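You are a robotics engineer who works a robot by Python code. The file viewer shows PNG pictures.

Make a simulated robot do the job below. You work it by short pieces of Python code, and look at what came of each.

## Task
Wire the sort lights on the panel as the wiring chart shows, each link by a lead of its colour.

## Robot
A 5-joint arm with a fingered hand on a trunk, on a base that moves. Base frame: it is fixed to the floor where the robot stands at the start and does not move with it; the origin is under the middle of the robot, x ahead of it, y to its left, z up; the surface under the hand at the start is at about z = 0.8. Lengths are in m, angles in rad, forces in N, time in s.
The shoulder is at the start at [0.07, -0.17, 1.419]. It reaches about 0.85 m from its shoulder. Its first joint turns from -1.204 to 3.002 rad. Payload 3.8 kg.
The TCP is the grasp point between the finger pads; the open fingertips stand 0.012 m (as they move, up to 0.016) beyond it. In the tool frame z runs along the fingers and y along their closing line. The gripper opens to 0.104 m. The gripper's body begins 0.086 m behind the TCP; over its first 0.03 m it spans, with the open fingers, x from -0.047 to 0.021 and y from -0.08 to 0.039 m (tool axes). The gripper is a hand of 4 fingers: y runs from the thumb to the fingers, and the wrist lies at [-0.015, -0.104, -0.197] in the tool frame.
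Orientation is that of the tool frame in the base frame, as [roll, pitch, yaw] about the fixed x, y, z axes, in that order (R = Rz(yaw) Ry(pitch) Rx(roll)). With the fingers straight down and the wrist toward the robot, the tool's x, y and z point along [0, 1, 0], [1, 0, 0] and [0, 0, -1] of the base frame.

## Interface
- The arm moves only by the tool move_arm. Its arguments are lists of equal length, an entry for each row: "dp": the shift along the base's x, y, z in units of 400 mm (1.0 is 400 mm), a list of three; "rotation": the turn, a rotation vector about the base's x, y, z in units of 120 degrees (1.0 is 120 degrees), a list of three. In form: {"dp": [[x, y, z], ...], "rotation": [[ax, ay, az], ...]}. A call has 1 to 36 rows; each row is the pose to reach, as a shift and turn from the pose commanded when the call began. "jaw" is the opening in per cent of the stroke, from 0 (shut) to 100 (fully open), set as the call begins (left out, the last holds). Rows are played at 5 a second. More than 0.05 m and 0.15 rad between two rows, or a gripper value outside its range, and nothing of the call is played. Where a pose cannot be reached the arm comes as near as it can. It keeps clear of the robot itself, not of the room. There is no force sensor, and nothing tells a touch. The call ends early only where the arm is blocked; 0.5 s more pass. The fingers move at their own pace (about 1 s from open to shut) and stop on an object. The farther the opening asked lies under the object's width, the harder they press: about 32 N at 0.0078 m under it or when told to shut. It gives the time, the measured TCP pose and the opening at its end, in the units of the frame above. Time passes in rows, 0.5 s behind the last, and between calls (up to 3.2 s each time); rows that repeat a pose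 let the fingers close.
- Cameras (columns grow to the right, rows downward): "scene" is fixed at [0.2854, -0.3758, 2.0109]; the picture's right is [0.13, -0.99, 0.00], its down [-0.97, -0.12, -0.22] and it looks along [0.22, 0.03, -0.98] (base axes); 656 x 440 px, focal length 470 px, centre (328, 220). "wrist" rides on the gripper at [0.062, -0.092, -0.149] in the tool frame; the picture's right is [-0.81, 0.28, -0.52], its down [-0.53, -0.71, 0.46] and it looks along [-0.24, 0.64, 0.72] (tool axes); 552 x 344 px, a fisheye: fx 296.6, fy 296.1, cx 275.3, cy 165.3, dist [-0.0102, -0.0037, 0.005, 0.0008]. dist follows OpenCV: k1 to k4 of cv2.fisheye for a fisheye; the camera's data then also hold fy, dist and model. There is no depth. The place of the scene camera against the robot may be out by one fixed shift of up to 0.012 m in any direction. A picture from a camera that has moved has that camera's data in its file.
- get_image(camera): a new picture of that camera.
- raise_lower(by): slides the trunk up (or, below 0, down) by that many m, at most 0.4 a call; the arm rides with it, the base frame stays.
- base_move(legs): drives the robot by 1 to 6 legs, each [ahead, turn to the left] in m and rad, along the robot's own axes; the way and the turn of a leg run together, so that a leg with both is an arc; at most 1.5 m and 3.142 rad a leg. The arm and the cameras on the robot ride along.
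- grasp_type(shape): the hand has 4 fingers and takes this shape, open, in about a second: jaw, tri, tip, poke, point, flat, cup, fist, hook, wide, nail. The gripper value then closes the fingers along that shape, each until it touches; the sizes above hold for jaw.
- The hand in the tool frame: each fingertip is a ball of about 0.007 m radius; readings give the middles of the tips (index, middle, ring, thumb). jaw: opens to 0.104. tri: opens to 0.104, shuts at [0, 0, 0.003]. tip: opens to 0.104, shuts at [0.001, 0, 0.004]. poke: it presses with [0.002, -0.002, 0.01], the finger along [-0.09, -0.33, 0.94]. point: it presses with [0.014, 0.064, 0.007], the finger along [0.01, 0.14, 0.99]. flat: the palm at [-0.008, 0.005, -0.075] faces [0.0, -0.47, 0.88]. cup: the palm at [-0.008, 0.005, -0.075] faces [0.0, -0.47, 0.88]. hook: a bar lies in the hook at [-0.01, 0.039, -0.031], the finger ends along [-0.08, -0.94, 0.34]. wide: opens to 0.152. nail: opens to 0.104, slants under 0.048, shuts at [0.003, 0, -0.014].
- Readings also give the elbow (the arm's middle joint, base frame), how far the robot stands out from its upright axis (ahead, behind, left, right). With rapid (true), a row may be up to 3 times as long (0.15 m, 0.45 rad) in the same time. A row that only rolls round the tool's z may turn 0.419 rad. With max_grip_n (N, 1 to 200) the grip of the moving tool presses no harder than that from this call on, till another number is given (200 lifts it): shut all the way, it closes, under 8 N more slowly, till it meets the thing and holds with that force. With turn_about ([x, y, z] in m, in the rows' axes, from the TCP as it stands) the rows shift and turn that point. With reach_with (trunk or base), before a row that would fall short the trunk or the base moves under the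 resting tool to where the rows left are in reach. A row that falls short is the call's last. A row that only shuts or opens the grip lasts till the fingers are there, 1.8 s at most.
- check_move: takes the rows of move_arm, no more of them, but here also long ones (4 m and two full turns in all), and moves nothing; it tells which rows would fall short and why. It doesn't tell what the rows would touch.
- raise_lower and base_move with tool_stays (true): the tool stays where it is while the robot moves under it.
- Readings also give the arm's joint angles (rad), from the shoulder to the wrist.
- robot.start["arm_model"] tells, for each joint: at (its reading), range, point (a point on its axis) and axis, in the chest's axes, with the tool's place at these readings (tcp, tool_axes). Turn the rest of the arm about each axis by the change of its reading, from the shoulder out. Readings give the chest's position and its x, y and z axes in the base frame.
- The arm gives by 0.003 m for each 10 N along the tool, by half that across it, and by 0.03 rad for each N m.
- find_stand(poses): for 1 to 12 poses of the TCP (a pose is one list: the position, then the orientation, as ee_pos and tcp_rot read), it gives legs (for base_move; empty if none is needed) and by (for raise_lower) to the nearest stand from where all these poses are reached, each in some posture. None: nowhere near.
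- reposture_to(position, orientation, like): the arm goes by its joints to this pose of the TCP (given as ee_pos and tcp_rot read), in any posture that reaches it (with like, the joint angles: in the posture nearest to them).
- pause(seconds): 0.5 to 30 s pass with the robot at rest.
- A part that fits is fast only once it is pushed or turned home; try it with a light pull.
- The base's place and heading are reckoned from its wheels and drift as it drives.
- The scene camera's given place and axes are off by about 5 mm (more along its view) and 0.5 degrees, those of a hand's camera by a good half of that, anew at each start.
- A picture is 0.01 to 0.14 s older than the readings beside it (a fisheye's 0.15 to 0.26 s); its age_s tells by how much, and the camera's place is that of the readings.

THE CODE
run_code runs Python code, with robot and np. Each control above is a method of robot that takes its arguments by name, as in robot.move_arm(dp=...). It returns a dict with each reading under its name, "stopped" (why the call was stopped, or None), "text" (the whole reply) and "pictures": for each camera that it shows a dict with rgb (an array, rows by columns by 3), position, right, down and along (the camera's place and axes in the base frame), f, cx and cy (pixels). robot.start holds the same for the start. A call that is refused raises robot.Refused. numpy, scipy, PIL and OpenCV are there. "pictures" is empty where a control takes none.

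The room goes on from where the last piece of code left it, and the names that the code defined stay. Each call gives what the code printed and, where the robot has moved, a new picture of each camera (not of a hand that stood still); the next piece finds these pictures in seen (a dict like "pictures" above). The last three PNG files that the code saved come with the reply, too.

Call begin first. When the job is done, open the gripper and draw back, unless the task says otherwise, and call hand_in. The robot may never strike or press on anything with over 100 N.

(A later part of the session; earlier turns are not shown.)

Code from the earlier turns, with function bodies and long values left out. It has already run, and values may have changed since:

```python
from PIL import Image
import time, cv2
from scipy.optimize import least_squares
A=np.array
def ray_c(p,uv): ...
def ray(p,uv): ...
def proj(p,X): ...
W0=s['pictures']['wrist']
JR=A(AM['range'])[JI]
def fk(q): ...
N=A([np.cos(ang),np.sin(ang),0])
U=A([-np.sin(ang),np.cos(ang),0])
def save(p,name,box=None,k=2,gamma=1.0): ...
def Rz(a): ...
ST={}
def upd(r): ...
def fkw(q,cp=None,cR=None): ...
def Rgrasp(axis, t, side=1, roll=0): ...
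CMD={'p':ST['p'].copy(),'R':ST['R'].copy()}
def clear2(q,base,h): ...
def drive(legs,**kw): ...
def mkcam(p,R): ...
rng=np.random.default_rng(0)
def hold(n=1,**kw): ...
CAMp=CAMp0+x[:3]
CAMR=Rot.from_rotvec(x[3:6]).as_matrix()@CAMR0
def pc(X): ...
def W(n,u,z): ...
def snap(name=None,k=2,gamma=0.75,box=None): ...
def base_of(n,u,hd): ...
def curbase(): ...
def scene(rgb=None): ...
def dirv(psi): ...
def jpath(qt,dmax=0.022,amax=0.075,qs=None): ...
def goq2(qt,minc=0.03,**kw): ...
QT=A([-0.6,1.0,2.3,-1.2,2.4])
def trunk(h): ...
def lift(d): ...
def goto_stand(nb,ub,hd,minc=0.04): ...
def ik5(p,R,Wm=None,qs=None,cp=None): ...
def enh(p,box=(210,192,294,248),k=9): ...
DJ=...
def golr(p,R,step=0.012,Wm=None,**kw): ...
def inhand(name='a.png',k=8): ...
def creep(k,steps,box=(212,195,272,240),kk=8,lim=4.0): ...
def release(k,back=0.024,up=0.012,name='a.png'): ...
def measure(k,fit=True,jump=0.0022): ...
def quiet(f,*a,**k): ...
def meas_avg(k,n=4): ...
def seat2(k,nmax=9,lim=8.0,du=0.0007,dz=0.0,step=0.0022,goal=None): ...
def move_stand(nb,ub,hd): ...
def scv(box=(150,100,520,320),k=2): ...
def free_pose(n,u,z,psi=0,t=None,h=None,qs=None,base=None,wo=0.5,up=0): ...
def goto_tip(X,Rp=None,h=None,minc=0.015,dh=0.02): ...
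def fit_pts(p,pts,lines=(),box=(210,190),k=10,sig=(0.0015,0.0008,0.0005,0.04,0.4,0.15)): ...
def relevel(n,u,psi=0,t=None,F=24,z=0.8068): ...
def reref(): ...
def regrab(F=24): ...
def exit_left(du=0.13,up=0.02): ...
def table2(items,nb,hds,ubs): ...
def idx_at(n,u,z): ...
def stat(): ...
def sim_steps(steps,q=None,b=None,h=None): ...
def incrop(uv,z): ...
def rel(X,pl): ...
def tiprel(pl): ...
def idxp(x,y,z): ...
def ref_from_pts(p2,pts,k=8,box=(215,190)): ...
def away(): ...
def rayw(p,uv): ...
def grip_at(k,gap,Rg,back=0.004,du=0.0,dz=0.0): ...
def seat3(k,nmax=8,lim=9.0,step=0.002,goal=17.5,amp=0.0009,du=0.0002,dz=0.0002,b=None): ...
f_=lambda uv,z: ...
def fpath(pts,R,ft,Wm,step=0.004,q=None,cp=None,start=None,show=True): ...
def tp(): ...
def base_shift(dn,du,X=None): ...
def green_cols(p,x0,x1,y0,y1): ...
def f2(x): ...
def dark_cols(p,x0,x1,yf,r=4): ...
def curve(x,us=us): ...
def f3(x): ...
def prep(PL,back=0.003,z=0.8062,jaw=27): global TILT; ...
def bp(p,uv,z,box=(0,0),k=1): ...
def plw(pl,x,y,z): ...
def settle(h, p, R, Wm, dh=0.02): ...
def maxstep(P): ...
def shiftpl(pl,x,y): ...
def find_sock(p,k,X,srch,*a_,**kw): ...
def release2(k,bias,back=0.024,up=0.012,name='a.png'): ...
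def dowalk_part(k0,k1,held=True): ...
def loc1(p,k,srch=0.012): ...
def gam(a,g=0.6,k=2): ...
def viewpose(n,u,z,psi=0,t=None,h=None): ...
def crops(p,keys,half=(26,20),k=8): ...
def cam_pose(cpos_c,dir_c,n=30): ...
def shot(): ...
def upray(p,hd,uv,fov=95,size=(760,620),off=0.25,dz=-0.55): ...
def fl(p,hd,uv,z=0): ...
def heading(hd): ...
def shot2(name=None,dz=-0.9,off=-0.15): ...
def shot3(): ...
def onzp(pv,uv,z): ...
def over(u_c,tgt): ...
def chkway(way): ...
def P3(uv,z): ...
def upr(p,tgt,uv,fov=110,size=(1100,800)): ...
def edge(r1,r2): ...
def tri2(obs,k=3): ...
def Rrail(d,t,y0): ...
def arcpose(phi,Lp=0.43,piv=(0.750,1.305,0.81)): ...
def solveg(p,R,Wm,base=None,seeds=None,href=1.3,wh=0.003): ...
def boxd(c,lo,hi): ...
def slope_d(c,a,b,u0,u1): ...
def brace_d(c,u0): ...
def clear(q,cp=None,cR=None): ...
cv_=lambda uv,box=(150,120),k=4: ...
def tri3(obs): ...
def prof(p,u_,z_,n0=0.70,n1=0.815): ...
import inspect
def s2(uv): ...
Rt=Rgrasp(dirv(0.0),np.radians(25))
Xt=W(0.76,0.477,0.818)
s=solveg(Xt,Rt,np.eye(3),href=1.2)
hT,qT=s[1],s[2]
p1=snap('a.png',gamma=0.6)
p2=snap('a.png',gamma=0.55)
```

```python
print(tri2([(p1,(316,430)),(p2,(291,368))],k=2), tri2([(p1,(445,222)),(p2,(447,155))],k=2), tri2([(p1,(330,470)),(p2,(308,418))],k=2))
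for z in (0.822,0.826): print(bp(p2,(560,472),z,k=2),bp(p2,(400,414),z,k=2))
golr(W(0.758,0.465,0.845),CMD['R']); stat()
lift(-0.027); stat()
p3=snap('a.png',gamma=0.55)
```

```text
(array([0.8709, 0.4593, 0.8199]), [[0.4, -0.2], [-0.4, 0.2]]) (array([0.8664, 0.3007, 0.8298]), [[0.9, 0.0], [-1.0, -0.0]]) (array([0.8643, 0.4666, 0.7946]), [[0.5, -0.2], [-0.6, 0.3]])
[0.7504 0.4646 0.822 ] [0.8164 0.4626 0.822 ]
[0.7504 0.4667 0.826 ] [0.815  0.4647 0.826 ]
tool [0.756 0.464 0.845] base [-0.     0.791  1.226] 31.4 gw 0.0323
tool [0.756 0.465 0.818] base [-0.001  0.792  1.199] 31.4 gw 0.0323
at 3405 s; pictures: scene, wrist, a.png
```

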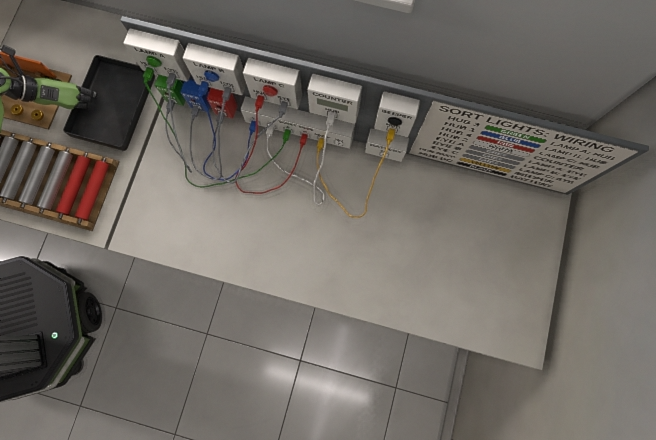

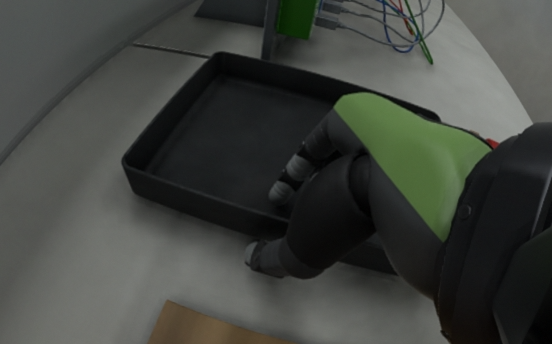

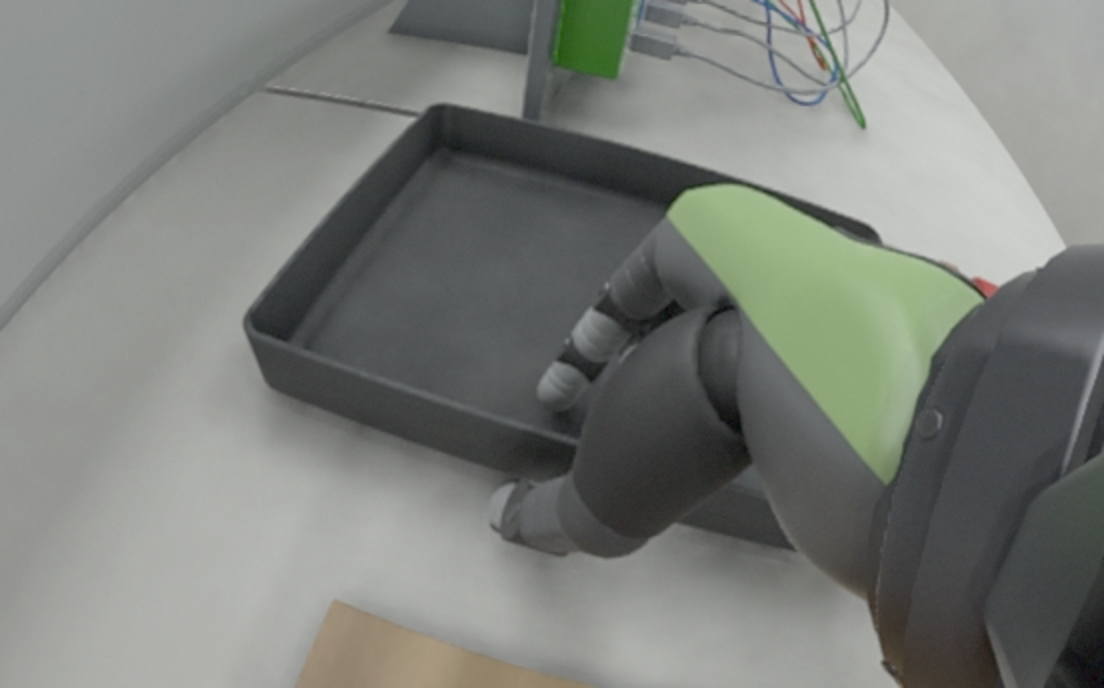

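```python
sc0=scene()
hold(6,jaw=0,max_grip_n=10); stat(); print([l for l in ST['r']['text'].split('\n') if 'fingertips' in l])
p4=snap(); sc1=scene()
golr(CMD['p']+0.004*U,CMD['R'],step=0.002); hold(2); stat(); print([l for l in ST['r']['text'].split('\n') if 'fingertips' in l])
p5=snap(); sc2=scene()
bx=(100,30,330,260)
im=np.hstack([enh(p,bx,k=2.5) for p in (p3,p4,p5)]); Image.fromarray(im).save('a.png')
im=np.hstack([enh(p,(55,45,175,165),k=4) for p in (sc0,sc1,sc2)]); Image.fromarray(im).save('b.png')
def shift(pa,pb,box):
    a=cv2.cvtColor(pa['rgb'],cv2.COLOR_RGB2GRAY).astype(np.float32); b=cv2.cvtColor(pb['rgb'],cv2.COLOR_RGB2GRAY).astype(np.float32)
    t=a[box[1]:box[3],box[0]:box[2]]; M=np.array([[1,0,box[0]],[0,1,box[1]]],np.float32)
    c,M=cv2.findTransformECC(t,b,M,cv2.MOTION_TRANSLATION); return np.round(M[:,2]-A(box[:2]),2),round(c,3)
for a,b in ((sc0,sc1),(sc1,sc2)): print('scene tray',shift(a,b,(105,125,140,155)))
for a,b in ((p3,p4),(p4,p5)): print('wrist tray',shift(a,b,(110,145,160,205)),'board',shift(a,b,(150,290,190,330)))
```

```text
tool [0.756 0.465 0.817] base [-0.001  0.791  1.199] 31.4 gw -0.0022
['fingertips: [[0.0013, 0.0025, 0.0032], [-0.0087, -0.0014, -0.0595], [-0.025, -0.0041, -0.065], [-0.0005, -0.0103, 0.0012]]']
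tool [0.757 0.468 0.819] base [-0.001  0.791  1.199] 31.4 gw -0.0022
['fingertips: [[0.0013, 0.0025, 0.0032], [-0.0087, -0.0014, -0.0595], [-0.025, -0.0041, -0.065], [-0.0005, -0.0103, 0.0012]]']
scene tray (array([0.81, 0.22]), 0.99)
scene tray (array([-0.82, -0.53]), 0.999)
wrist tray (array([ 1.76, -3.75]), 0.999) board (array([-0.51, -0.61]), 0.999)
wrist tray (array([-0.51,  0.53]), 1.0) board (array([ 2.06, -5.06]), 0.997)
at 3410 s; pictures: scene, wrist, a.png, b.png
```

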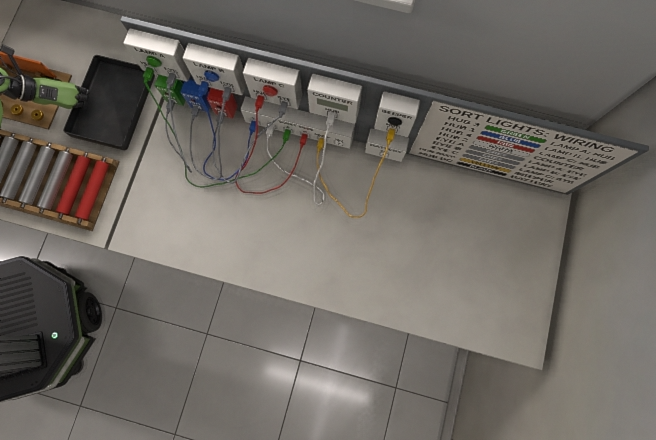

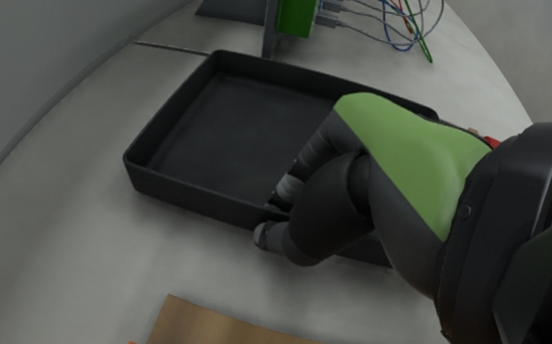

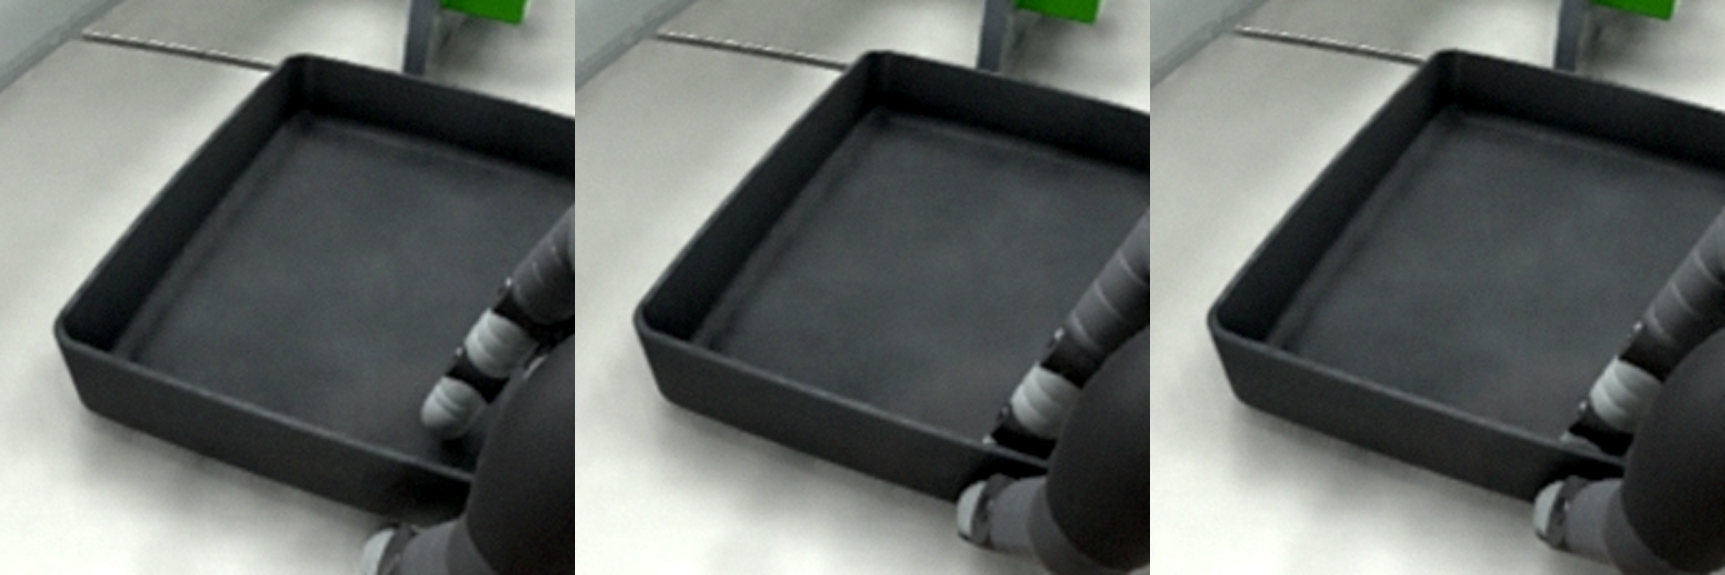

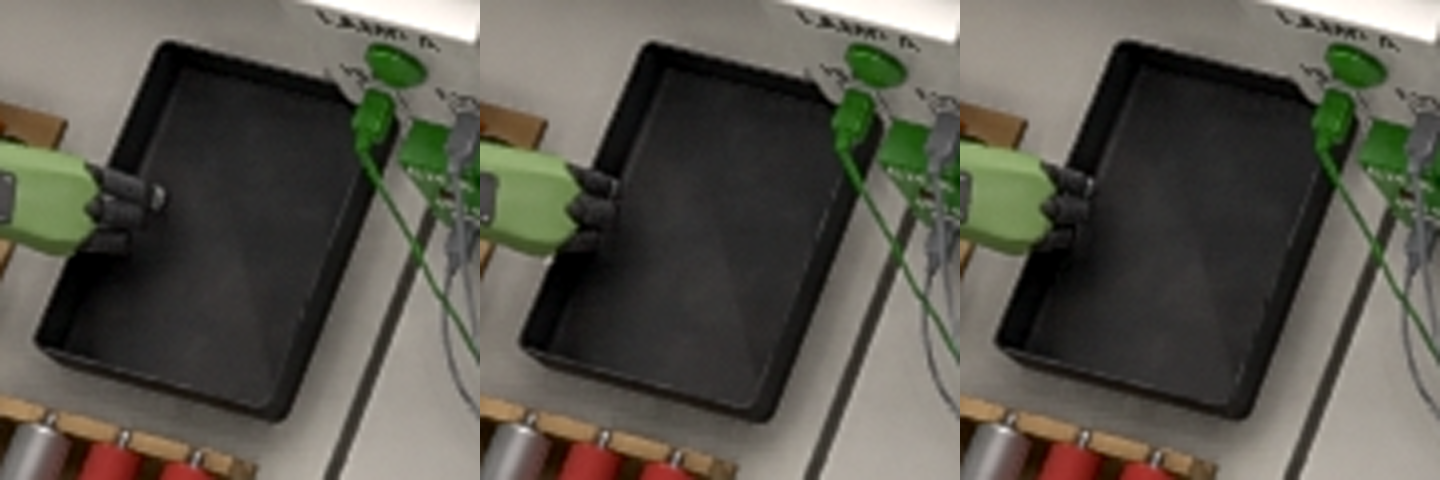

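```python
TRAY0=sc0
golr(CMD['p']-0.001*U,CMD['R'],step=0.002)
hold(5,jaw=30); lift(0.12); stat()
sc=scene(); print('tray shift px',shift(sc0,sc,(105,125,140,155)))
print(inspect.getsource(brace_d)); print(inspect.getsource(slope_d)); print(DJ if not callable(DJ) else '')
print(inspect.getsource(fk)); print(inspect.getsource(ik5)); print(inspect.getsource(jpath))
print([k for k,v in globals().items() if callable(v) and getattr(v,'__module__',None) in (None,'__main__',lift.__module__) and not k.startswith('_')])
```

```text
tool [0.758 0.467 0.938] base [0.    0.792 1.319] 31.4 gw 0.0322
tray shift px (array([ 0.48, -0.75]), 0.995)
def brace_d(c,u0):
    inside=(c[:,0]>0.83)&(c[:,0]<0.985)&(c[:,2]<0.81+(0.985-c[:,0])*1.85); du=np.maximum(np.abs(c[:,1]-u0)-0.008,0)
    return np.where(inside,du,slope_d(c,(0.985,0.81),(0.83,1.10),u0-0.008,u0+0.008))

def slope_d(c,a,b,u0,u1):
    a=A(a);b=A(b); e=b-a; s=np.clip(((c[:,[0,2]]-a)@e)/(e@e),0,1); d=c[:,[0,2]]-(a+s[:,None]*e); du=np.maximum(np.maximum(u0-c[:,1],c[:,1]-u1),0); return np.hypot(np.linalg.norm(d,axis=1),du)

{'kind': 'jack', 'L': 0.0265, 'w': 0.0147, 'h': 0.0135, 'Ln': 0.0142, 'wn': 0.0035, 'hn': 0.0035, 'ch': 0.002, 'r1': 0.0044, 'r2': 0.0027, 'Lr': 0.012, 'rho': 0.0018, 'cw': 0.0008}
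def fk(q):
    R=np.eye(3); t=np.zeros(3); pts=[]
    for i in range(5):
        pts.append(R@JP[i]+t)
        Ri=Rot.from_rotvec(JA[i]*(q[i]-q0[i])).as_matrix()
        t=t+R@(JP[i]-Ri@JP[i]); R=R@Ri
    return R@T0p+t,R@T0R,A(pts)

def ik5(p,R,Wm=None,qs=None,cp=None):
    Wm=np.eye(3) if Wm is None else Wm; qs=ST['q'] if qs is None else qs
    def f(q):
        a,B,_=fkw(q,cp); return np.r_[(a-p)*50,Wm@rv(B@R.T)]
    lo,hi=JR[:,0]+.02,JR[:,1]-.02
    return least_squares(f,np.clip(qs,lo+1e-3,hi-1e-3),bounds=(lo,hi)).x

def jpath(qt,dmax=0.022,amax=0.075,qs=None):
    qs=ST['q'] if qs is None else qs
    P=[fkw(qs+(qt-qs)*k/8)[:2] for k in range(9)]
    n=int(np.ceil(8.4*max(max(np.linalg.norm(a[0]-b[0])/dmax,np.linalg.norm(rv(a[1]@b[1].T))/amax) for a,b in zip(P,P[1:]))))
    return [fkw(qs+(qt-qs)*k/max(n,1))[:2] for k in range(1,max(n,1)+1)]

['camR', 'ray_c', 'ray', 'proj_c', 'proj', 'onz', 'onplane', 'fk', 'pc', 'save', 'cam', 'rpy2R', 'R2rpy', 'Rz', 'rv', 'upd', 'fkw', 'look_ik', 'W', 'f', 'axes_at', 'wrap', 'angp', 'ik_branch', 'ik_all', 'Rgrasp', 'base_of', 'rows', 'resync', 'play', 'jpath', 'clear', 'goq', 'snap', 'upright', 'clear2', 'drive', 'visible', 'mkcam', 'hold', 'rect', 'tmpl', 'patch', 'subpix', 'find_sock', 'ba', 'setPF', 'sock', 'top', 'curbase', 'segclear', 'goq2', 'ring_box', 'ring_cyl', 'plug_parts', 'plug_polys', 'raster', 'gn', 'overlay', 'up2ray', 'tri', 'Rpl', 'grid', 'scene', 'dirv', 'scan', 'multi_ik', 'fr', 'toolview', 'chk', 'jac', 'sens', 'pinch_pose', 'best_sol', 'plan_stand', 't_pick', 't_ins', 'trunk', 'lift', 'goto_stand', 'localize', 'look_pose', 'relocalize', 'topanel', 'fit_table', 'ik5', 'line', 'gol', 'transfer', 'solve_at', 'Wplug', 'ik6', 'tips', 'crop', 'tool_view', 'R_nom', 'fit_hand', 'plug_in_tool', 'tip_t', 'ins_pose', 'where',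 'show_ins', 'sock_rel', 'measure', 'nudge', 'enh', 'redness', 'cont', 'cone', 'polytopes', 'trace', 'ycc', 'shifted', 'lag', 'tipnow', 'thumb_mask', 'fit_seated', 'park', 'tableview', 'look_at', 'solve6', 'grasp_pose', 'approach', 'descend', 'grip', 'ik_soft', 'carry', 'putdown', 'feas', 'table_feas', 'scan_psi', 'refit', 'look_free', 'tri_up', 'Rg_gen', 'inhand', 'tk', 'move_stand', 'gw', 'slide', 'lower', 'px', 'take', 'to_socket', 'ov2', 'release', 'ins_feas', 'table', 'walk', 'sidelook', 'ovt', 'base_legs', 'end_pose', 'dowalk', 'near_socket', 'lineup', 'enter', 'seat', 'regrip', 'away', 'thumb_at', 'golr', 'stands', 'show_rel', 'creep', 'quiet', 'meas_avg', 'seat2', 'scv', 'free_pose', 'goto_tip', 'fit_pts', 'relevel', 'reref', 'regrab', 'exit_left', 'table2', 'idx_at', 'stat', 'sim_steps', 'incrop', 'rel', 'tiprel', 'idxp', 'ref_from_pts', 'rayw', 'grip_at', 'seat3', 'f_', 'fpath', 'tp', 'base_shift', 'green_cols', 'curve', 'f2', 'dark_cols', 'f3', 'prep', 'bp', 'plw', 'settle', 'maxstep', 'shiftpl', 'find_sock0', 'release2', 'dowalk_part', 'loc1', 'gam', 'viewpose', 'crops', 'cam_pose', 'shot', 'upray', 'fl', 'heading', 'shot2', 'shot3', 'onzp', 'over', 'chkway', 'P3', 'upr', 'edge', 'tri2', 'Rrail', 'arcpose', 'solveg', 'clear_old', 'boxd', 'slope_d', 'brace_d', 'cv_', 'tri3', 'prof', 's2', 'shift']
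at 3414 s; pictures: scene, wrist
```

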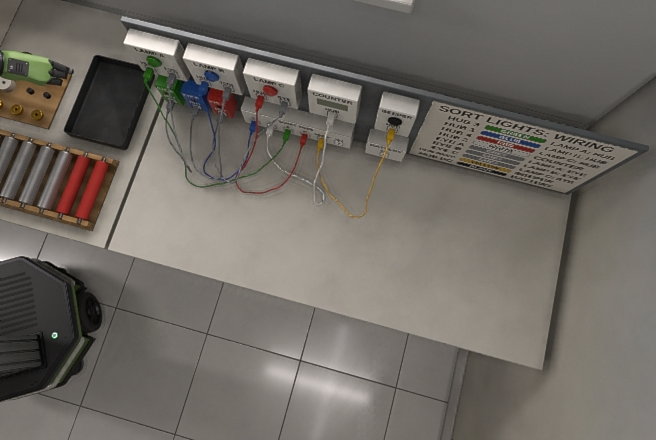

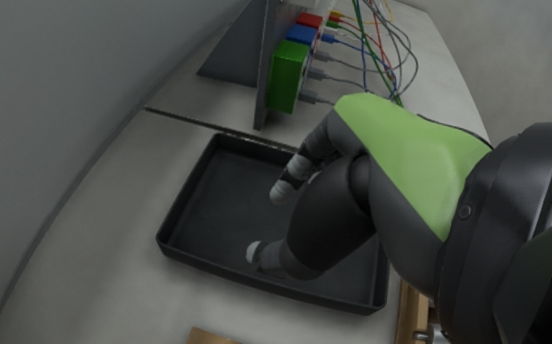

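```python
def campose(C,Tg,base=None,minc=0.05,wp=(30,10,10),seeds=12,hlim=(1.0,1.48),pix=(200,150)):
    b=curbase() if base is None else base; cR=Rz(b[2]); Cw=W(*C); Tw=W(*Tg)
    dc=np.ravel(ray_c(W0,A(pix,float))); dc=dc/np.linalg.norm(dc)
    def ff(x):
        cp=A([b[0],b[1],x[5]]); a,B,_=fkw(x[:5],cp,cR); c=a+B@CAMp; d=B@CAMR@dc; t=(Tw-c)/np.linalg.norm(Tw-c); e=c-Cw
        cl=A(clear(x[:5],cp,cR))
        return np.r_[A([e@N,e@U,e[2]])*A(wp),3*(d-t),60*np.maximum(minc-cl,0)]
    lo,hi=np.r_[JR[:,0]+.1,hlim[0]],np.r_[JR[:,1]-.1,hlim[1]]; lo[2]=0.25
    out=[]
    for k in range(seeds):
        x0=np.r_[ST['q'],ST['cp'][2]]+(rng.normal(0,0.4,6)*[1,1,1,1,1,0.2] if k else 0)
        r=least_squares(ff,np.clip(x0,lo+1e-3,hi-1e-3),bounds=(lo,hi)); out.append((r.cost+0.02*np.linalg.norm(r.x[:5]-ST['q']),r.x))
    out.sort(key=lambda t:t[0]); x=out[0][1]; cp=A([b[0],b[1],x[5]]); a,B,_=fkw(x[:5],cp,cR); c=mkcam(a,B)
    print('cost',round(out[0][0],3),'q',np.round(x,2),'cam',np.round(pc(c['position'])[0],3),'tcp',np.round(pc(a)[0],3),'pix',np.round(proj(c,Tw)[0]),'clear',np.round(clear(x[:5],cp,cR),3))
    return x[5],x[:5]
for b in (None,base_of(0.06,0.83,np.radians(31)),base_of(0.05,0.6,np.radians(60))):
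    campose((0.92,0.45,1.0),(0.98,0.0,0.85),base=b)
```

```text
cost 6.031 q [ 1.18  0.84  0.4  -1.11  1.7   1.14] cam [0.834 0.506 1.09 ] tcp [0.876 0.466 0.911] pix [292. -38.] clear [0.08  0.112 1.258 0.05 ]
cost 2.967 q [ 0.99  0.95  0.54 -1.16  1.65  1.14] cam [0.866 0.483 1.072] tcp [0.893 0.408 0.901] pix [283.   9.] clear [0.08  0.087 1.209 0.05 ]
cost 0.054 q [ 0.3   1.4   0.7  -1.62  1.76  1.07] cam [0.912 0.45  1.012] tcp [0.884 0.285 0.925] pix [206. 150.] clear [0.08  0.05  1.089 0.05 ]
at 3414 s; pictures: none, as the robot has not moved
```

```python
trunk(1.47); print(goq2(QT,0.05))
drive([[-0.12,0]]); print(goto_stand(-0.06,0.45,60)); sA=scene(); bA=curbase(); stat()
drive([[0.18,0]]); stat(); sB=scene(); bB=curbase()
print([l for l in ST['r']['text'].split('\n') if 'stands' in l])
save(sA,'a.png',box=(0,220,220,440),k=4,gamma=0.5); save(sB,'b.png',box=(0,220,220,440),k=4,gamma=0.5)
```

```text
True
True
tool [0.438 0.605 1.087] base [-0.069  0.455  1.47 ] 60.5 gw 0.0322
tool [0.525 0.758 1.09 ] base [0.017 0.608 1.469] 60.4 gw 0.0322
['stands out: [0.394, 0.272, 0.309, 0.54]']
at 3432 s; pictures: scene, wrist, a.png, b.png
```

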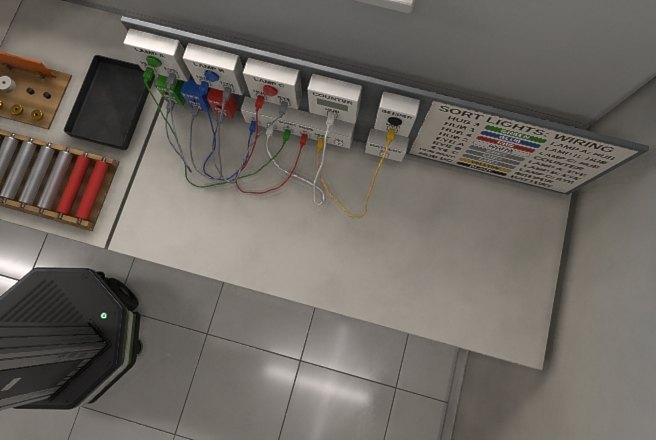

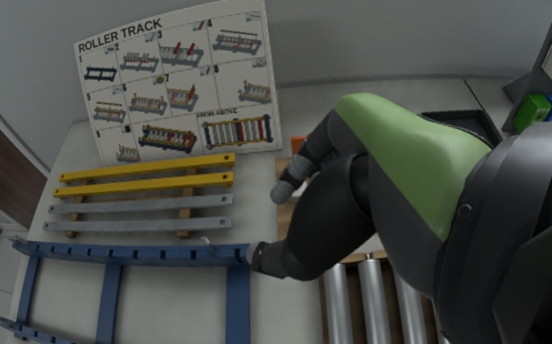

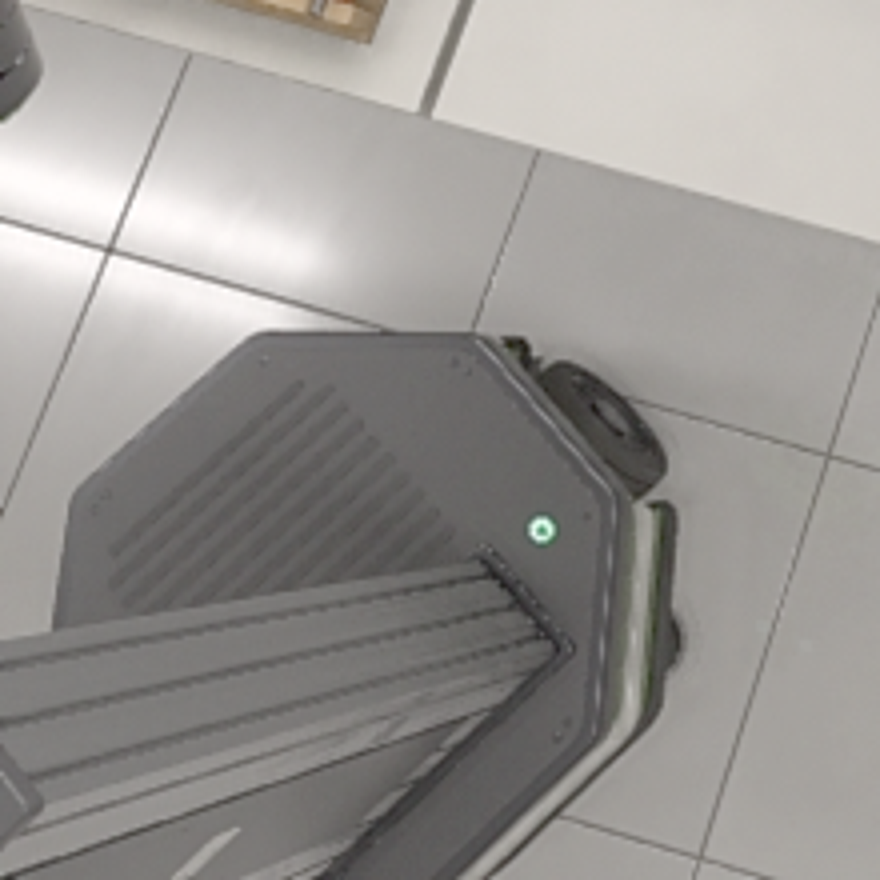

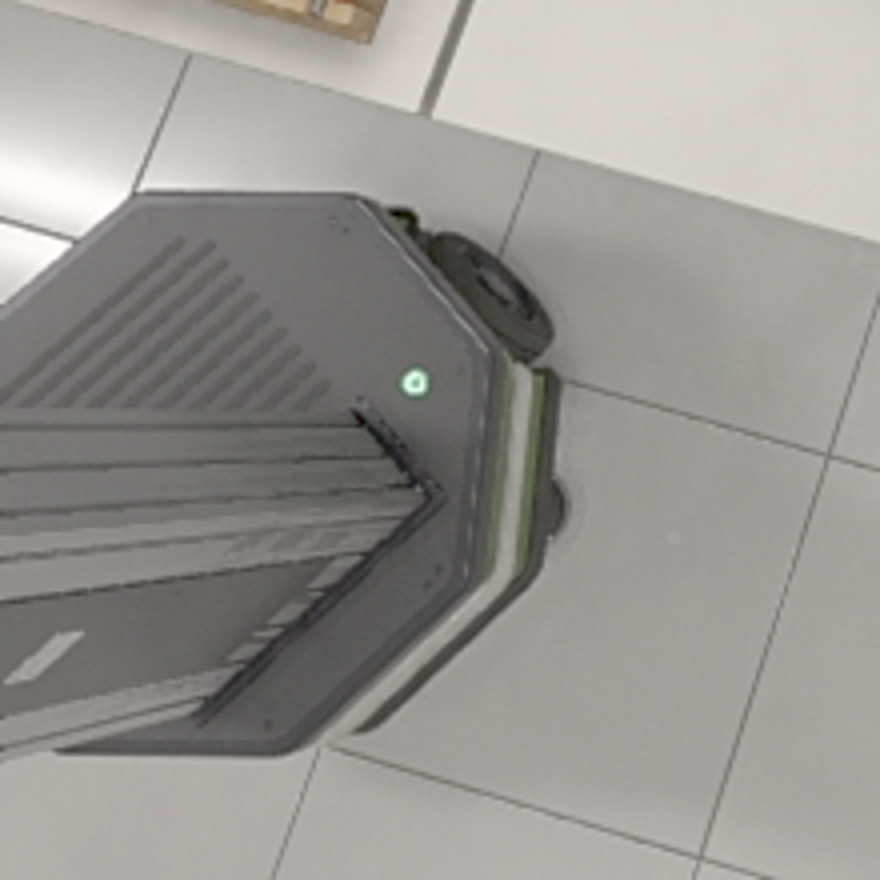

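```python
h,q=campose((0.89,0.47,1.04),(0.98,0.0,0.87),minc=0.06)
print(goq2(q,0.05)); stat()
ok=min(min(clear(q,A([ST['cp'][0],ST['cp'][1],hh]),ST['cR'])) for hh in np.linspace(ST['cp'][2],h,25)); print(ok)
if ok>0.045:
    trunk(h); stat(); pA=snap('a.png',gamma=0.6)
```

```text
cost 0.133 q [ 0.33  1.4   0.69 -1.46  1.75  1.09] cam [0.884 0.471 1.044] tcp [0.885 0.307 0.952] pix [237. 157.] clear [0.109 0.059 1.11  0.079]
True
tool [0.887 0.308 1.332] base [0.02  0.613 1.469] 60.4 gw 0.0322
0.054539452698904145
tool [0.887 0.308 0.95 ] base [0.019 0.612 1.089] 60.4 gw 0.0322
at 3446 s; pictures: scene, wrist, a.png
```

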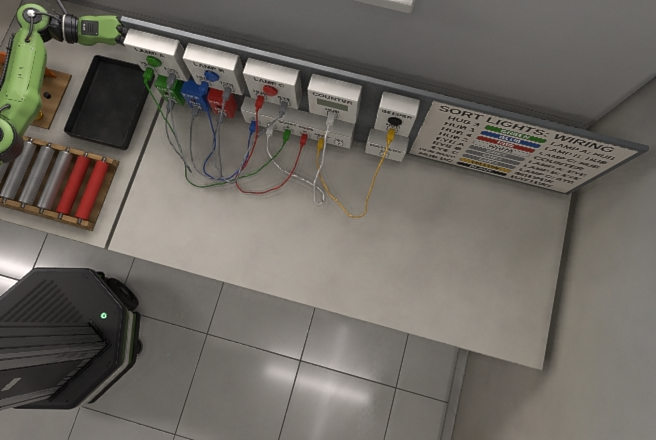

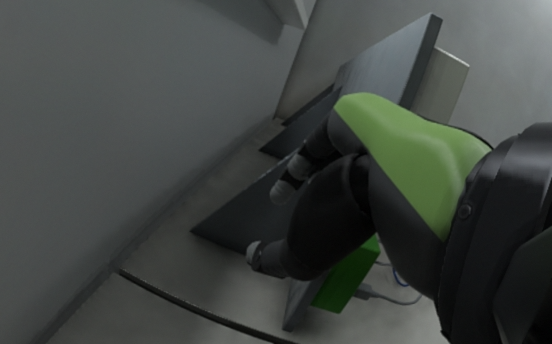

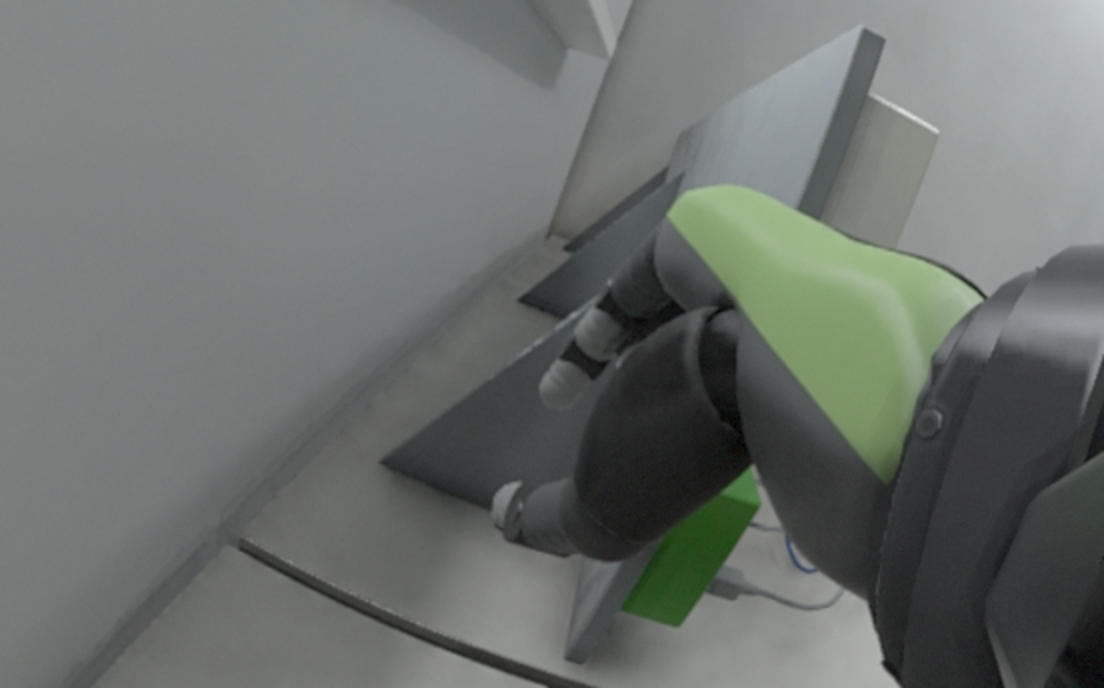

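```python
lift(0.10); pB=snap('a.png',gamma=0.6); lift(0.14); pC=snap('b.png',gamma=0.6); stat()
Image.fromarray(enh(pA,(90,90,360,300),k=4)).save('c.png')
```

```text
tool [0.886 0.308 1.19 ] base [0.02  0.611 1.33 ] 60.4 gw 0.0322
at 3450 s; pictures: scene, wrist, a.png, b.png, c.png
```

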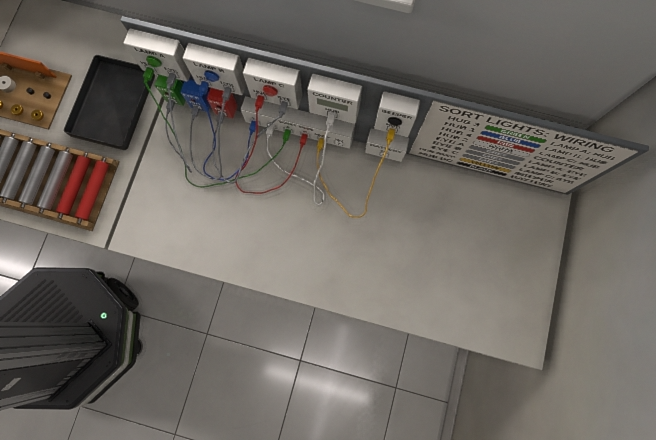

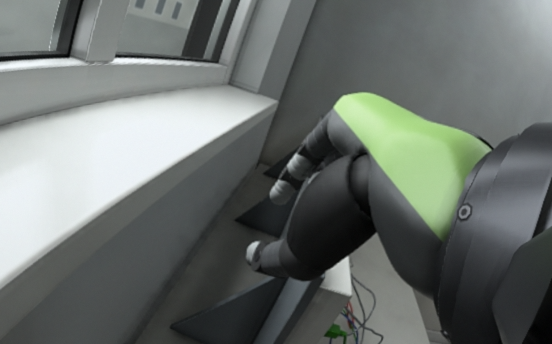

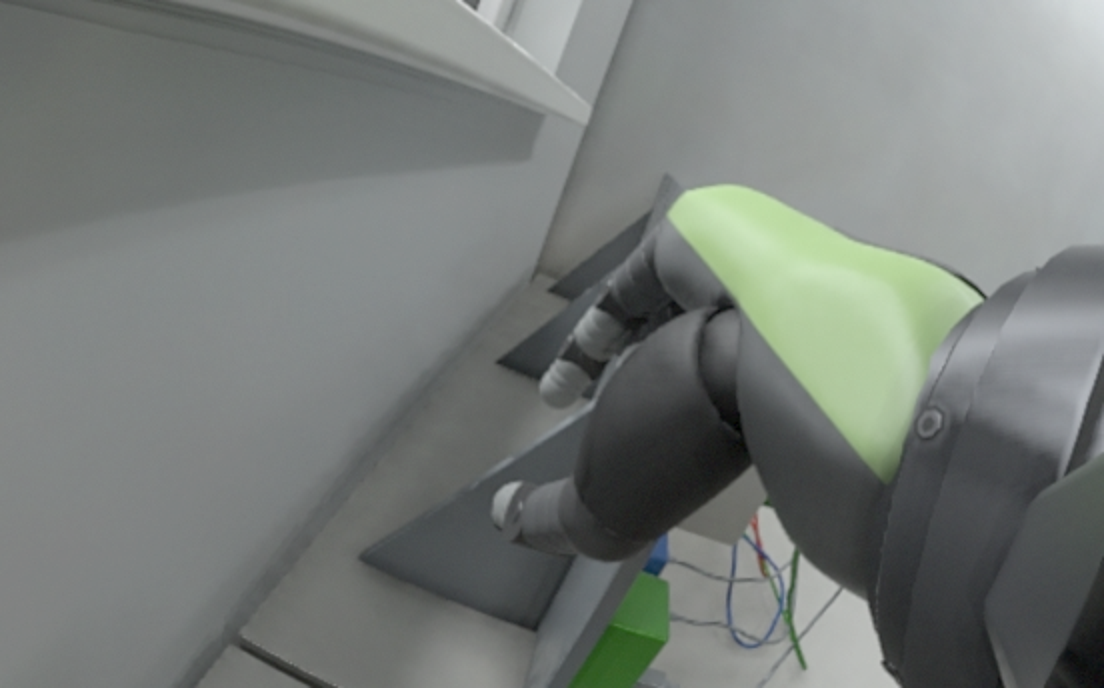

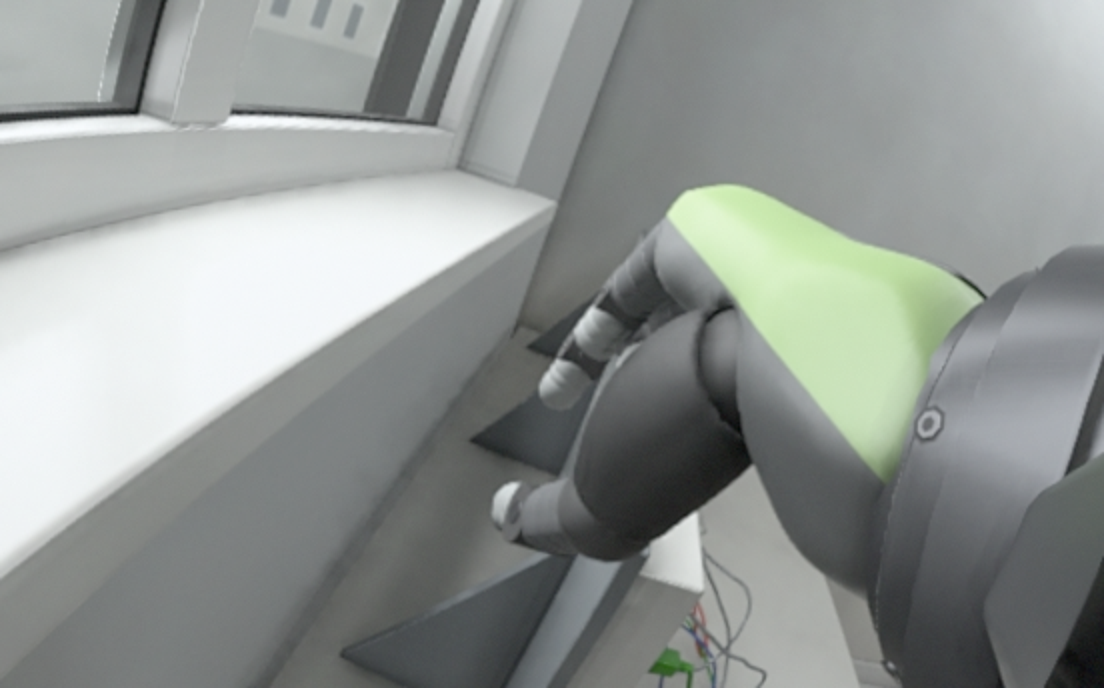

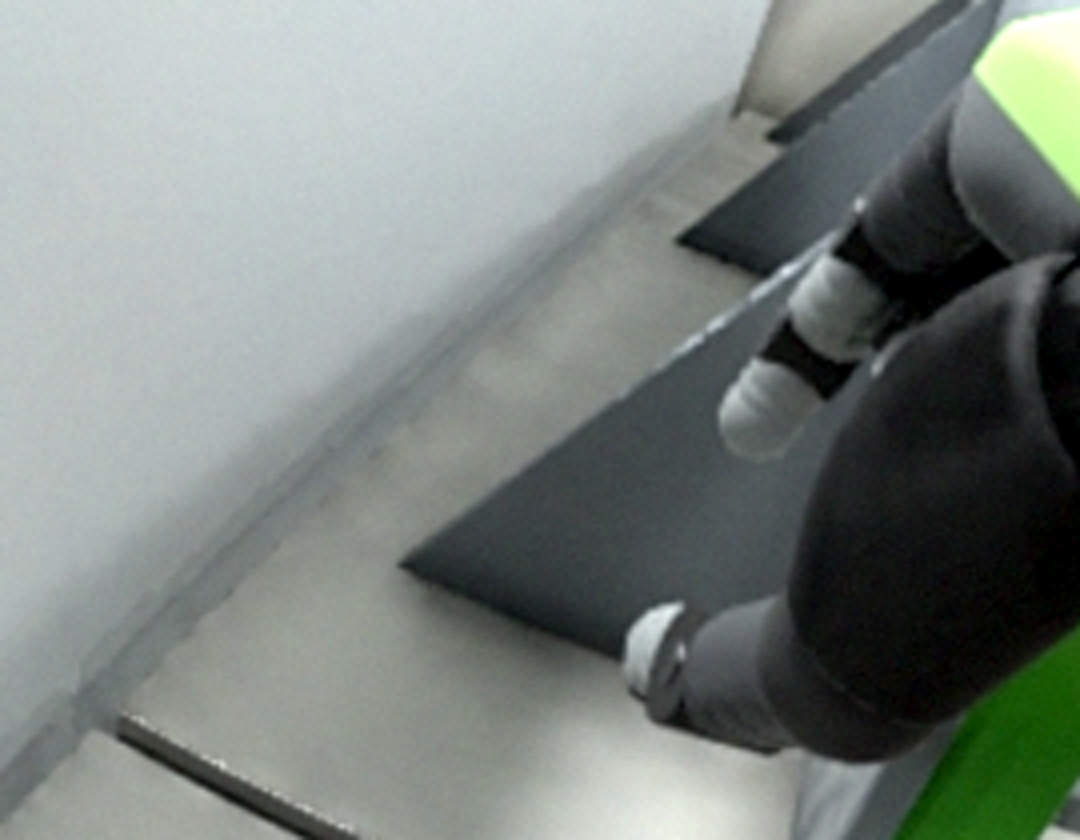

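```python
for nm,o in dict(toe1=[(pA,(381,461)),(pB,(360,557)),(pC,(341,653))],toe2=[(pA,(518,299)),(pB,(497,362)),(pC,(471,440))],toe3=[(pA,(564,248)),(pB,(549,290)),(pC,(527,347))],
   benchcorner=[(pA,(240,537)),(pB,(240,636))],silltop=[(pB,(591,107)),(pC,(556,203))],silllow=[(pA,(612,57)),(pB,(584,125))],sillwall=[(pA,(568,48)),(pB,(545,112))]).items(): print(nm,tri2(o,k=2))
for nm,p,uv in [('toe1',pA,(381,461)),('toe2',pA,(518,299)),('toe3',pA,(564,248)),('corner',pA,(240,537)),('panel bl',pA,(566,658)),('panel fl',pA,(584,662)),('brace foot',pB,(535,630)),('wall line',pA,(222,525)),('wall line',pA,(70,675)),('edge',pA,(92,687)),('room',pA,(548,236)),('gapR',pA,(240,547)),('gapR2',pA,(560,686)),('gapL2',pA,(565,676))]: print(nm,np.round(bp(p,uv,0.8,k=2),4))
def onu(p,uv,u,k=2):
    d=np.ravel(ray(p,(A(uv,float)+0.5)/k-0.5)); c=pc(p['position'])[0]; dd=A([d@N,d@U,d[2]]); return np.round(c+dd*(u-c[1])/dd[1],4)
def onn(p,uv,n,k=2):
    d=np.ravel(ray(p,(A(uv,float)+0.5)/k-0.5)); c=pc(p['position'])[0]; dd=A([d@N,d@U,d[2]]); return np.round(c+dd*(n-c[0])/dd[0],4)
ul=bp(pA,(566,658),0.8,k=2)[1]; print('panel top',onu(pA,(864,27),ul),onu(pA,(884,40),ul),'module',onu(pA,(938,131),ul-0.02))
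u1=bp(pA,(381,461),0.8,k=2)[1]; print('slope',onu(pA,(580,312),u1),onu(pB,(590,410),u1),onu(pC,(560,556),u1))
u2=bp(pA,(518,299),0.8,k=2)[1]; print('brace2 top',onu(pA,(684,174),u2))
# sill front edge lines by two views
for uv in [(0,578),(300,360),(450,265)]: print('top edge C',[onn(pC,uv,n_).round(3).tolist() for n_ in (0.96,0.97,0.98)])
for uv in [(0,687),(300,412)]: print('low edge C',[onn(pC,uv,n_).round(3).tolist() for n_ in (0.96,0.97,0.98)])
for uv in [(470,0),(530,55)]: print('top edge B',[onn(pB,uv,n_).round(3).tolist() for n_ in (0.96,0.97,0.98)])
for uv in [(200,0),(400,55)]: print('low edge B',[onn(pB,uv,n_).round(3).tolist() for n_ in (0.96,0.97,0.98)])
```

```text
toe1 (array([0.9855, 0.1433, 0.792 ]), [[0.8, 0.2], [-0.2, 0.0], [-0.4, -0.1]])
toe2 (array([ 0.9889, -0.3097,  0.7973]), [[0.9, 0.4], [-0.2, -0.2], [-0.6, -0.1]])
toe3 (array([ 0.9927, -0.7633,  0.7994]), [[0.6, 0.0], [-0.6, 0.1], [0.0, -0.1]])
benchcorner (array([1.0241, 0.2623, 0.7854]), [[0.4, 0.0], [-0.3, -0.0]])
silltop (array([ 0.9865, -0.3312,  1.1797]), [[0.1, 0.0], [-0.1, -0.0]])
silllow (array([ 0.9853, -0.3185,  1.153 ]), [[-0.1, -0.0], [0.1, 0.0]])
sillwall (array([ 1.0536, -0.3753,  1.1531]), [[0.6, 0.2], [-0.6, -0.2]])
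toe1 [0.9835 0.1542 0.8   ]
toe2 [ 0.9905 -0.3011  0.8   ]
toe3 [ 0.9945 -0.7564  0.8   ]
corner [1.0168 0.2745 0.8   ]
panel bl [0.8318 0.2564 0.8   ]
panel fl [0.8217 0.255  0.8   ]
brace foot [0.8365 0.15   0.8   ]
wall line [1.0299 0.2738 0.8   ]
wall line [1.0284 0.4006 0.8   ]
edge [1.017  0.3981 0.8   ]
room [ 1.0428 -0.8198  0.8   ]
gapR [1.0125 0.2808 0.8   ]
gapR2 [0.8318 0.2768 0.8   ]
gapL2 [0.8304 0.2691 0.8   ]
panel top [0.8321 0.2564 1.1222] [0.8231 0.2564 1.1213] module [0.7811 0.2364 1.1042]
slope [0.8948 0.1542 0.949 ] [0.8673 0.1542 0.9949] [0.8454 0.1542 1.0242]
brace2 top [ 0.8434 -0.3011  1.0393]
top edge C [[0.96, 0.442, 1.197], [0.97, 0.438, 1.185], [0.98, 0.434, 1.173]]
top edge C [[0.96, 0.336, 1.199], [0.97, 0.317, 1.187], [0.98, 0.298, 1.176]]
top edge C [[0.96, 0.202, 1.202], [0.97, 0.164, 1.19], [0.98, 0.127, 1.179]]
low edge C [[0.96, 0.452, 1.173], [0.97, 0.45, 1.158], [0.98, 0.447, 1.142]]
low edge C [[0.96, 0.33, 1.178], [0.97, 0.31, 1.163], [0.98, 0.291, 1.149]]
top edge B [[0.96, 0.287, 1.173], [0.97, 0.261, 1.177], [0.98, 0.236, 1.182]]
top edge B [[0.96, 0.186, 1.171], [0.97, 0.146, 1.175], [0.98, 0.106, 1.178]]
low edge B [[0.96, 0.402, 1.147], [0.97, 0.392, 1.147], [0.98, 0.382, 1.148]]
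low edge B [[0.96, 0.323, 1.148], [0.97, 0.302, 1.148], [0.98, 0.281, 1.149]]
at 3450 s; pictures: none, as the robot has not moved
```

```python
trunk(1.47); print(goq2(QT,0.05))
drive([[-0.30,0]]); stat()
print(goto_stand(-0.15,0.15,10)); stat()
cs=sc['position']; print(pc(cs))
def ikx(X,xdir,seeds=15):
    best=None; lo,hi=JR[:,0]+.15,JR[:,1]-.15; lo[2]=0.3
    for k in range(seeds):
        def ff(q):
            a,B,pts=fkw(q); m=a+B@A([-0.01,-0.04,-0.11]); d=(cs-m)/np.linalg.norm(cs-m)
            return np.r_[(m-X)*8,5*(B[:,0]*xdir-d),0.3*(q[3]-0.6*np.sign(q[3]))]
        r=least_squares(ff,np.clip(ST['q']+rng.normal(0,0.8,5),lo+1e-3,hi-1e-3),bounds=(lo,hi))
        a,B,pts=fkw(r.x); m=a+B@A([-0.01,-0.04,-0.11]); print(round(r.cost,3),np.round(r.x,2),np.round(pc(m)[0],2),np.round(np.degrees(np.arccos(xdir*B[:,0]@(cs-m)/np.linalg.norm(cs-m)))),np.round(clear(r.x),2))
ikx(W(0.45,-0.25,1.42),1,8); print(); ikx(W(0.45,-0.25,1.42),-1,8)
```

```text
STOP? None err [ 0.2859 -0.4656  0.2462] [-0.6932 -0.093  -1.2162] ['out of reach, approached as far as the arm can: row 1 (row 1: the arm is stretched; short by 0.011 m and 0.017 rad)']
True
tool [0.38  0.507 1.085] base [-0.125  0.358  1.467] 60.1 gw 0.0322
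True
tool [ 0.29  -0.135  1.085] base [-0.15   0.156  1.468] 10.4 gw 0.0322
[[ 0.32   -0.3429  2.0109]]
0.012 [ 0.29  1.09  1.58 -0.13  2.77] [ 0.46 -0.25  1.42] 0.0 [0.52 0.36 0.52 0.72]
0.012 [ 0.29  1.09  1.58 -0.13  2.77] [ 0.46 -0.25  1.42] 0.0 [0.52 0.36 0.52 0.72]
0.012 [ 0.29  1.09  1.58 -0.13  2.77] [ 0.46 -0.25  1.42] 0.0 [0.52 0.36 0.52 0.72]
0.012 [ 0.29  1.09  1.58 -0.13  2.77] [ 0.46 -0.25  1.42] 0.0 [0.52 0.36 0.52 0.72]
0.012 [ 0.29  1.09  1.58 -0.13  2.77] [ 0.46 -0.25  1.42] 0.0 [0.52 0.36 0.52 0.72]
0.012 [ 0.29  1.09  1.58 -0.13  2.77] [ 0.46 -0.25  1.42] 0.0 [0.52 0.36 0.52 0.72]
0.012 [ 0.29  1.09  1.58 -0.13  2.77] [ 0.46 -0.25  1.42] 0.0 [0.52 0.36 0.52 0.72]
0.012 [0.2  1.17 1.53 0.14 2.85] [ 0.44 -0.25  1.42] 0.0 [0.53 0.36 0.5  0.74]

10.464 [ 0.88  0.5   0.3  -1.86  0.9 ] [ 0.41 -0.21  1.1 ] 44.0 [0.17 0.26 0.57 0.48]
0.017 [-0.71  2.22  1.7  -1.2   1.17] [ 0.45 -0.25  1.42] 0.0 [0.51 0.35 0.49 0.69]
0.011 [ 0.19  1.22  1.54  0.2  -0.24] [ 0.44 -0.25  1.42] 0.0 [0.51 0.37 0.5  0.72]
10.464 [ 0.88  0.5   0.3  -1.86  0.9 ] [ 0.41 -0.21  1.1 ] 44.0 [0.17 0.26 0.57 0.48]
0.017 [-0.71  2.22  1.7  -1.2   1.17] [ 0.45 -0.25  1.42] 0.0 [0.51 0.35 0.49 0.69]
0.017 [-0.71  2.22  1.7  -1.2   1.17] [ 0.45 -0.25  1.42] 0.0 [0.51 0.35 0.49 0.69]
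10.464 [ 0.88  0.5   0.3  -1.86  0.9 ] [ 0.41 -0.21  1.1 ] 44.0 [0.17 0.26 0.57 0.48]
0.017 [-0.71  2.22  1.7  -1.2   1.17] [ 0.45 -0.25  1.42] 0.0 [0.51 0.35 0.49 0.69]
at 3470 s; pictures: scene, wrist
```

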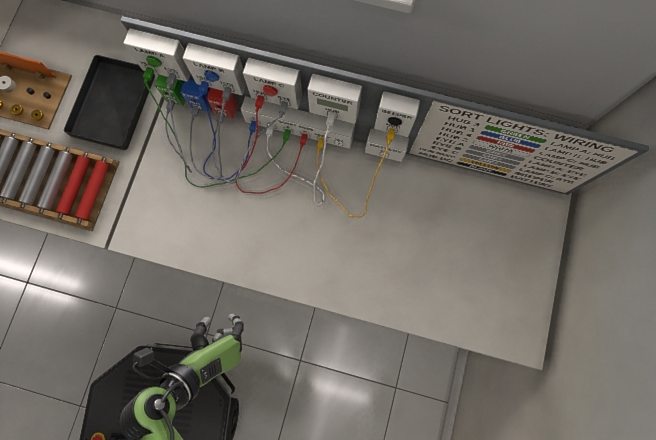

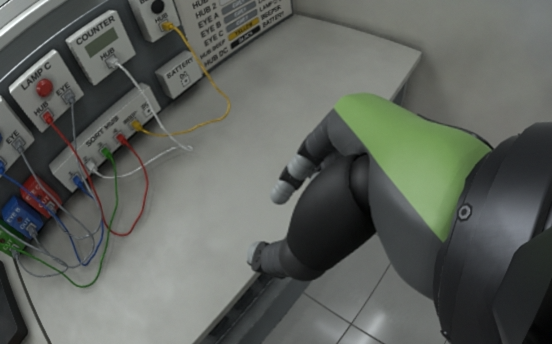

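```python
r=upd(robot.grasp_type(shape='jaw')); hold(6,jaw=3)
X=W(0.42,-0.3,1.45); lo,hi=JR[:,0]+.15,JR[:,1]-.15; lo[2]=0.3; res=[]
for xdir in (1,-1):
  for k in range(10):
    def ff(q):
        a,B,pts=fkw(q); m=a+B@A([-0.01,-0.06,-0.15]); d=(cs-m)/np.linalg.norm(cs-m)
        return np.r_[(m-X)*3,5*(B[:,0]*xdir-d),1*(q[3]-0.6),5*(q[4]-1.756)]
    r=least_squares(ff,np.clip(ST['q']+rng.normal(0,0.8,5),lo+1e-3,hi-1e-3),bounds=(lo,hi))
    a,B,pts=fkw(r.x); m=a+B@A([-0.01,-0.06,-0.15]); res.append((round(r.cost,3),xdir,np.round(r.x,2).tolist(),np.round(pc(m)[0],2).tolist(),np.round(clear(r.x),2).tolist()))
for x in sorted(set(map(str,res)))[:6]: print(x)
```

```text
(np.float64(0.187), 1, [1.36, 0.84, 0.3, 0.2, 1.78], [0.49, -0.42, 1.49], [0.6, 0.39, 0.34, 0.74])
(np.float64(0.903), -1, [1.34, 1.25, 1.66, 0.93, 1.74], [0.16, -0.24, 1.79], [0.65, 0.68, 0.5, 0.84])
(np.float64(0.915), -1, [0.33, 2.42, 1.6, 0.34, 1.73], [0.25, -0.16, 1.83], [0.95, 0.6, 0.57, 1.0])
(np.float64(1.288), -1, [-1.0, 2.42, 0.39, -0.34, 1.6], [0.52, -0.34, 1.64], [0.73, 0.36, 0.37, 0.82])
(np.float64(3.852), -1, [0.33, -0.25, 2.36, 1.86, 1.47], [0.16, 0.07, 1.41], [0.41, 0.57, 0.84, 0.43])
(np.float64(8.039), -1, [-0.13, -0.25, 0.3, -1.86, 1.57], [-0.14, 0.14, 0.86], [0.39, 0.8, 0.88, 0.44])
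at 3477 s; pictures: scene, wrist
```

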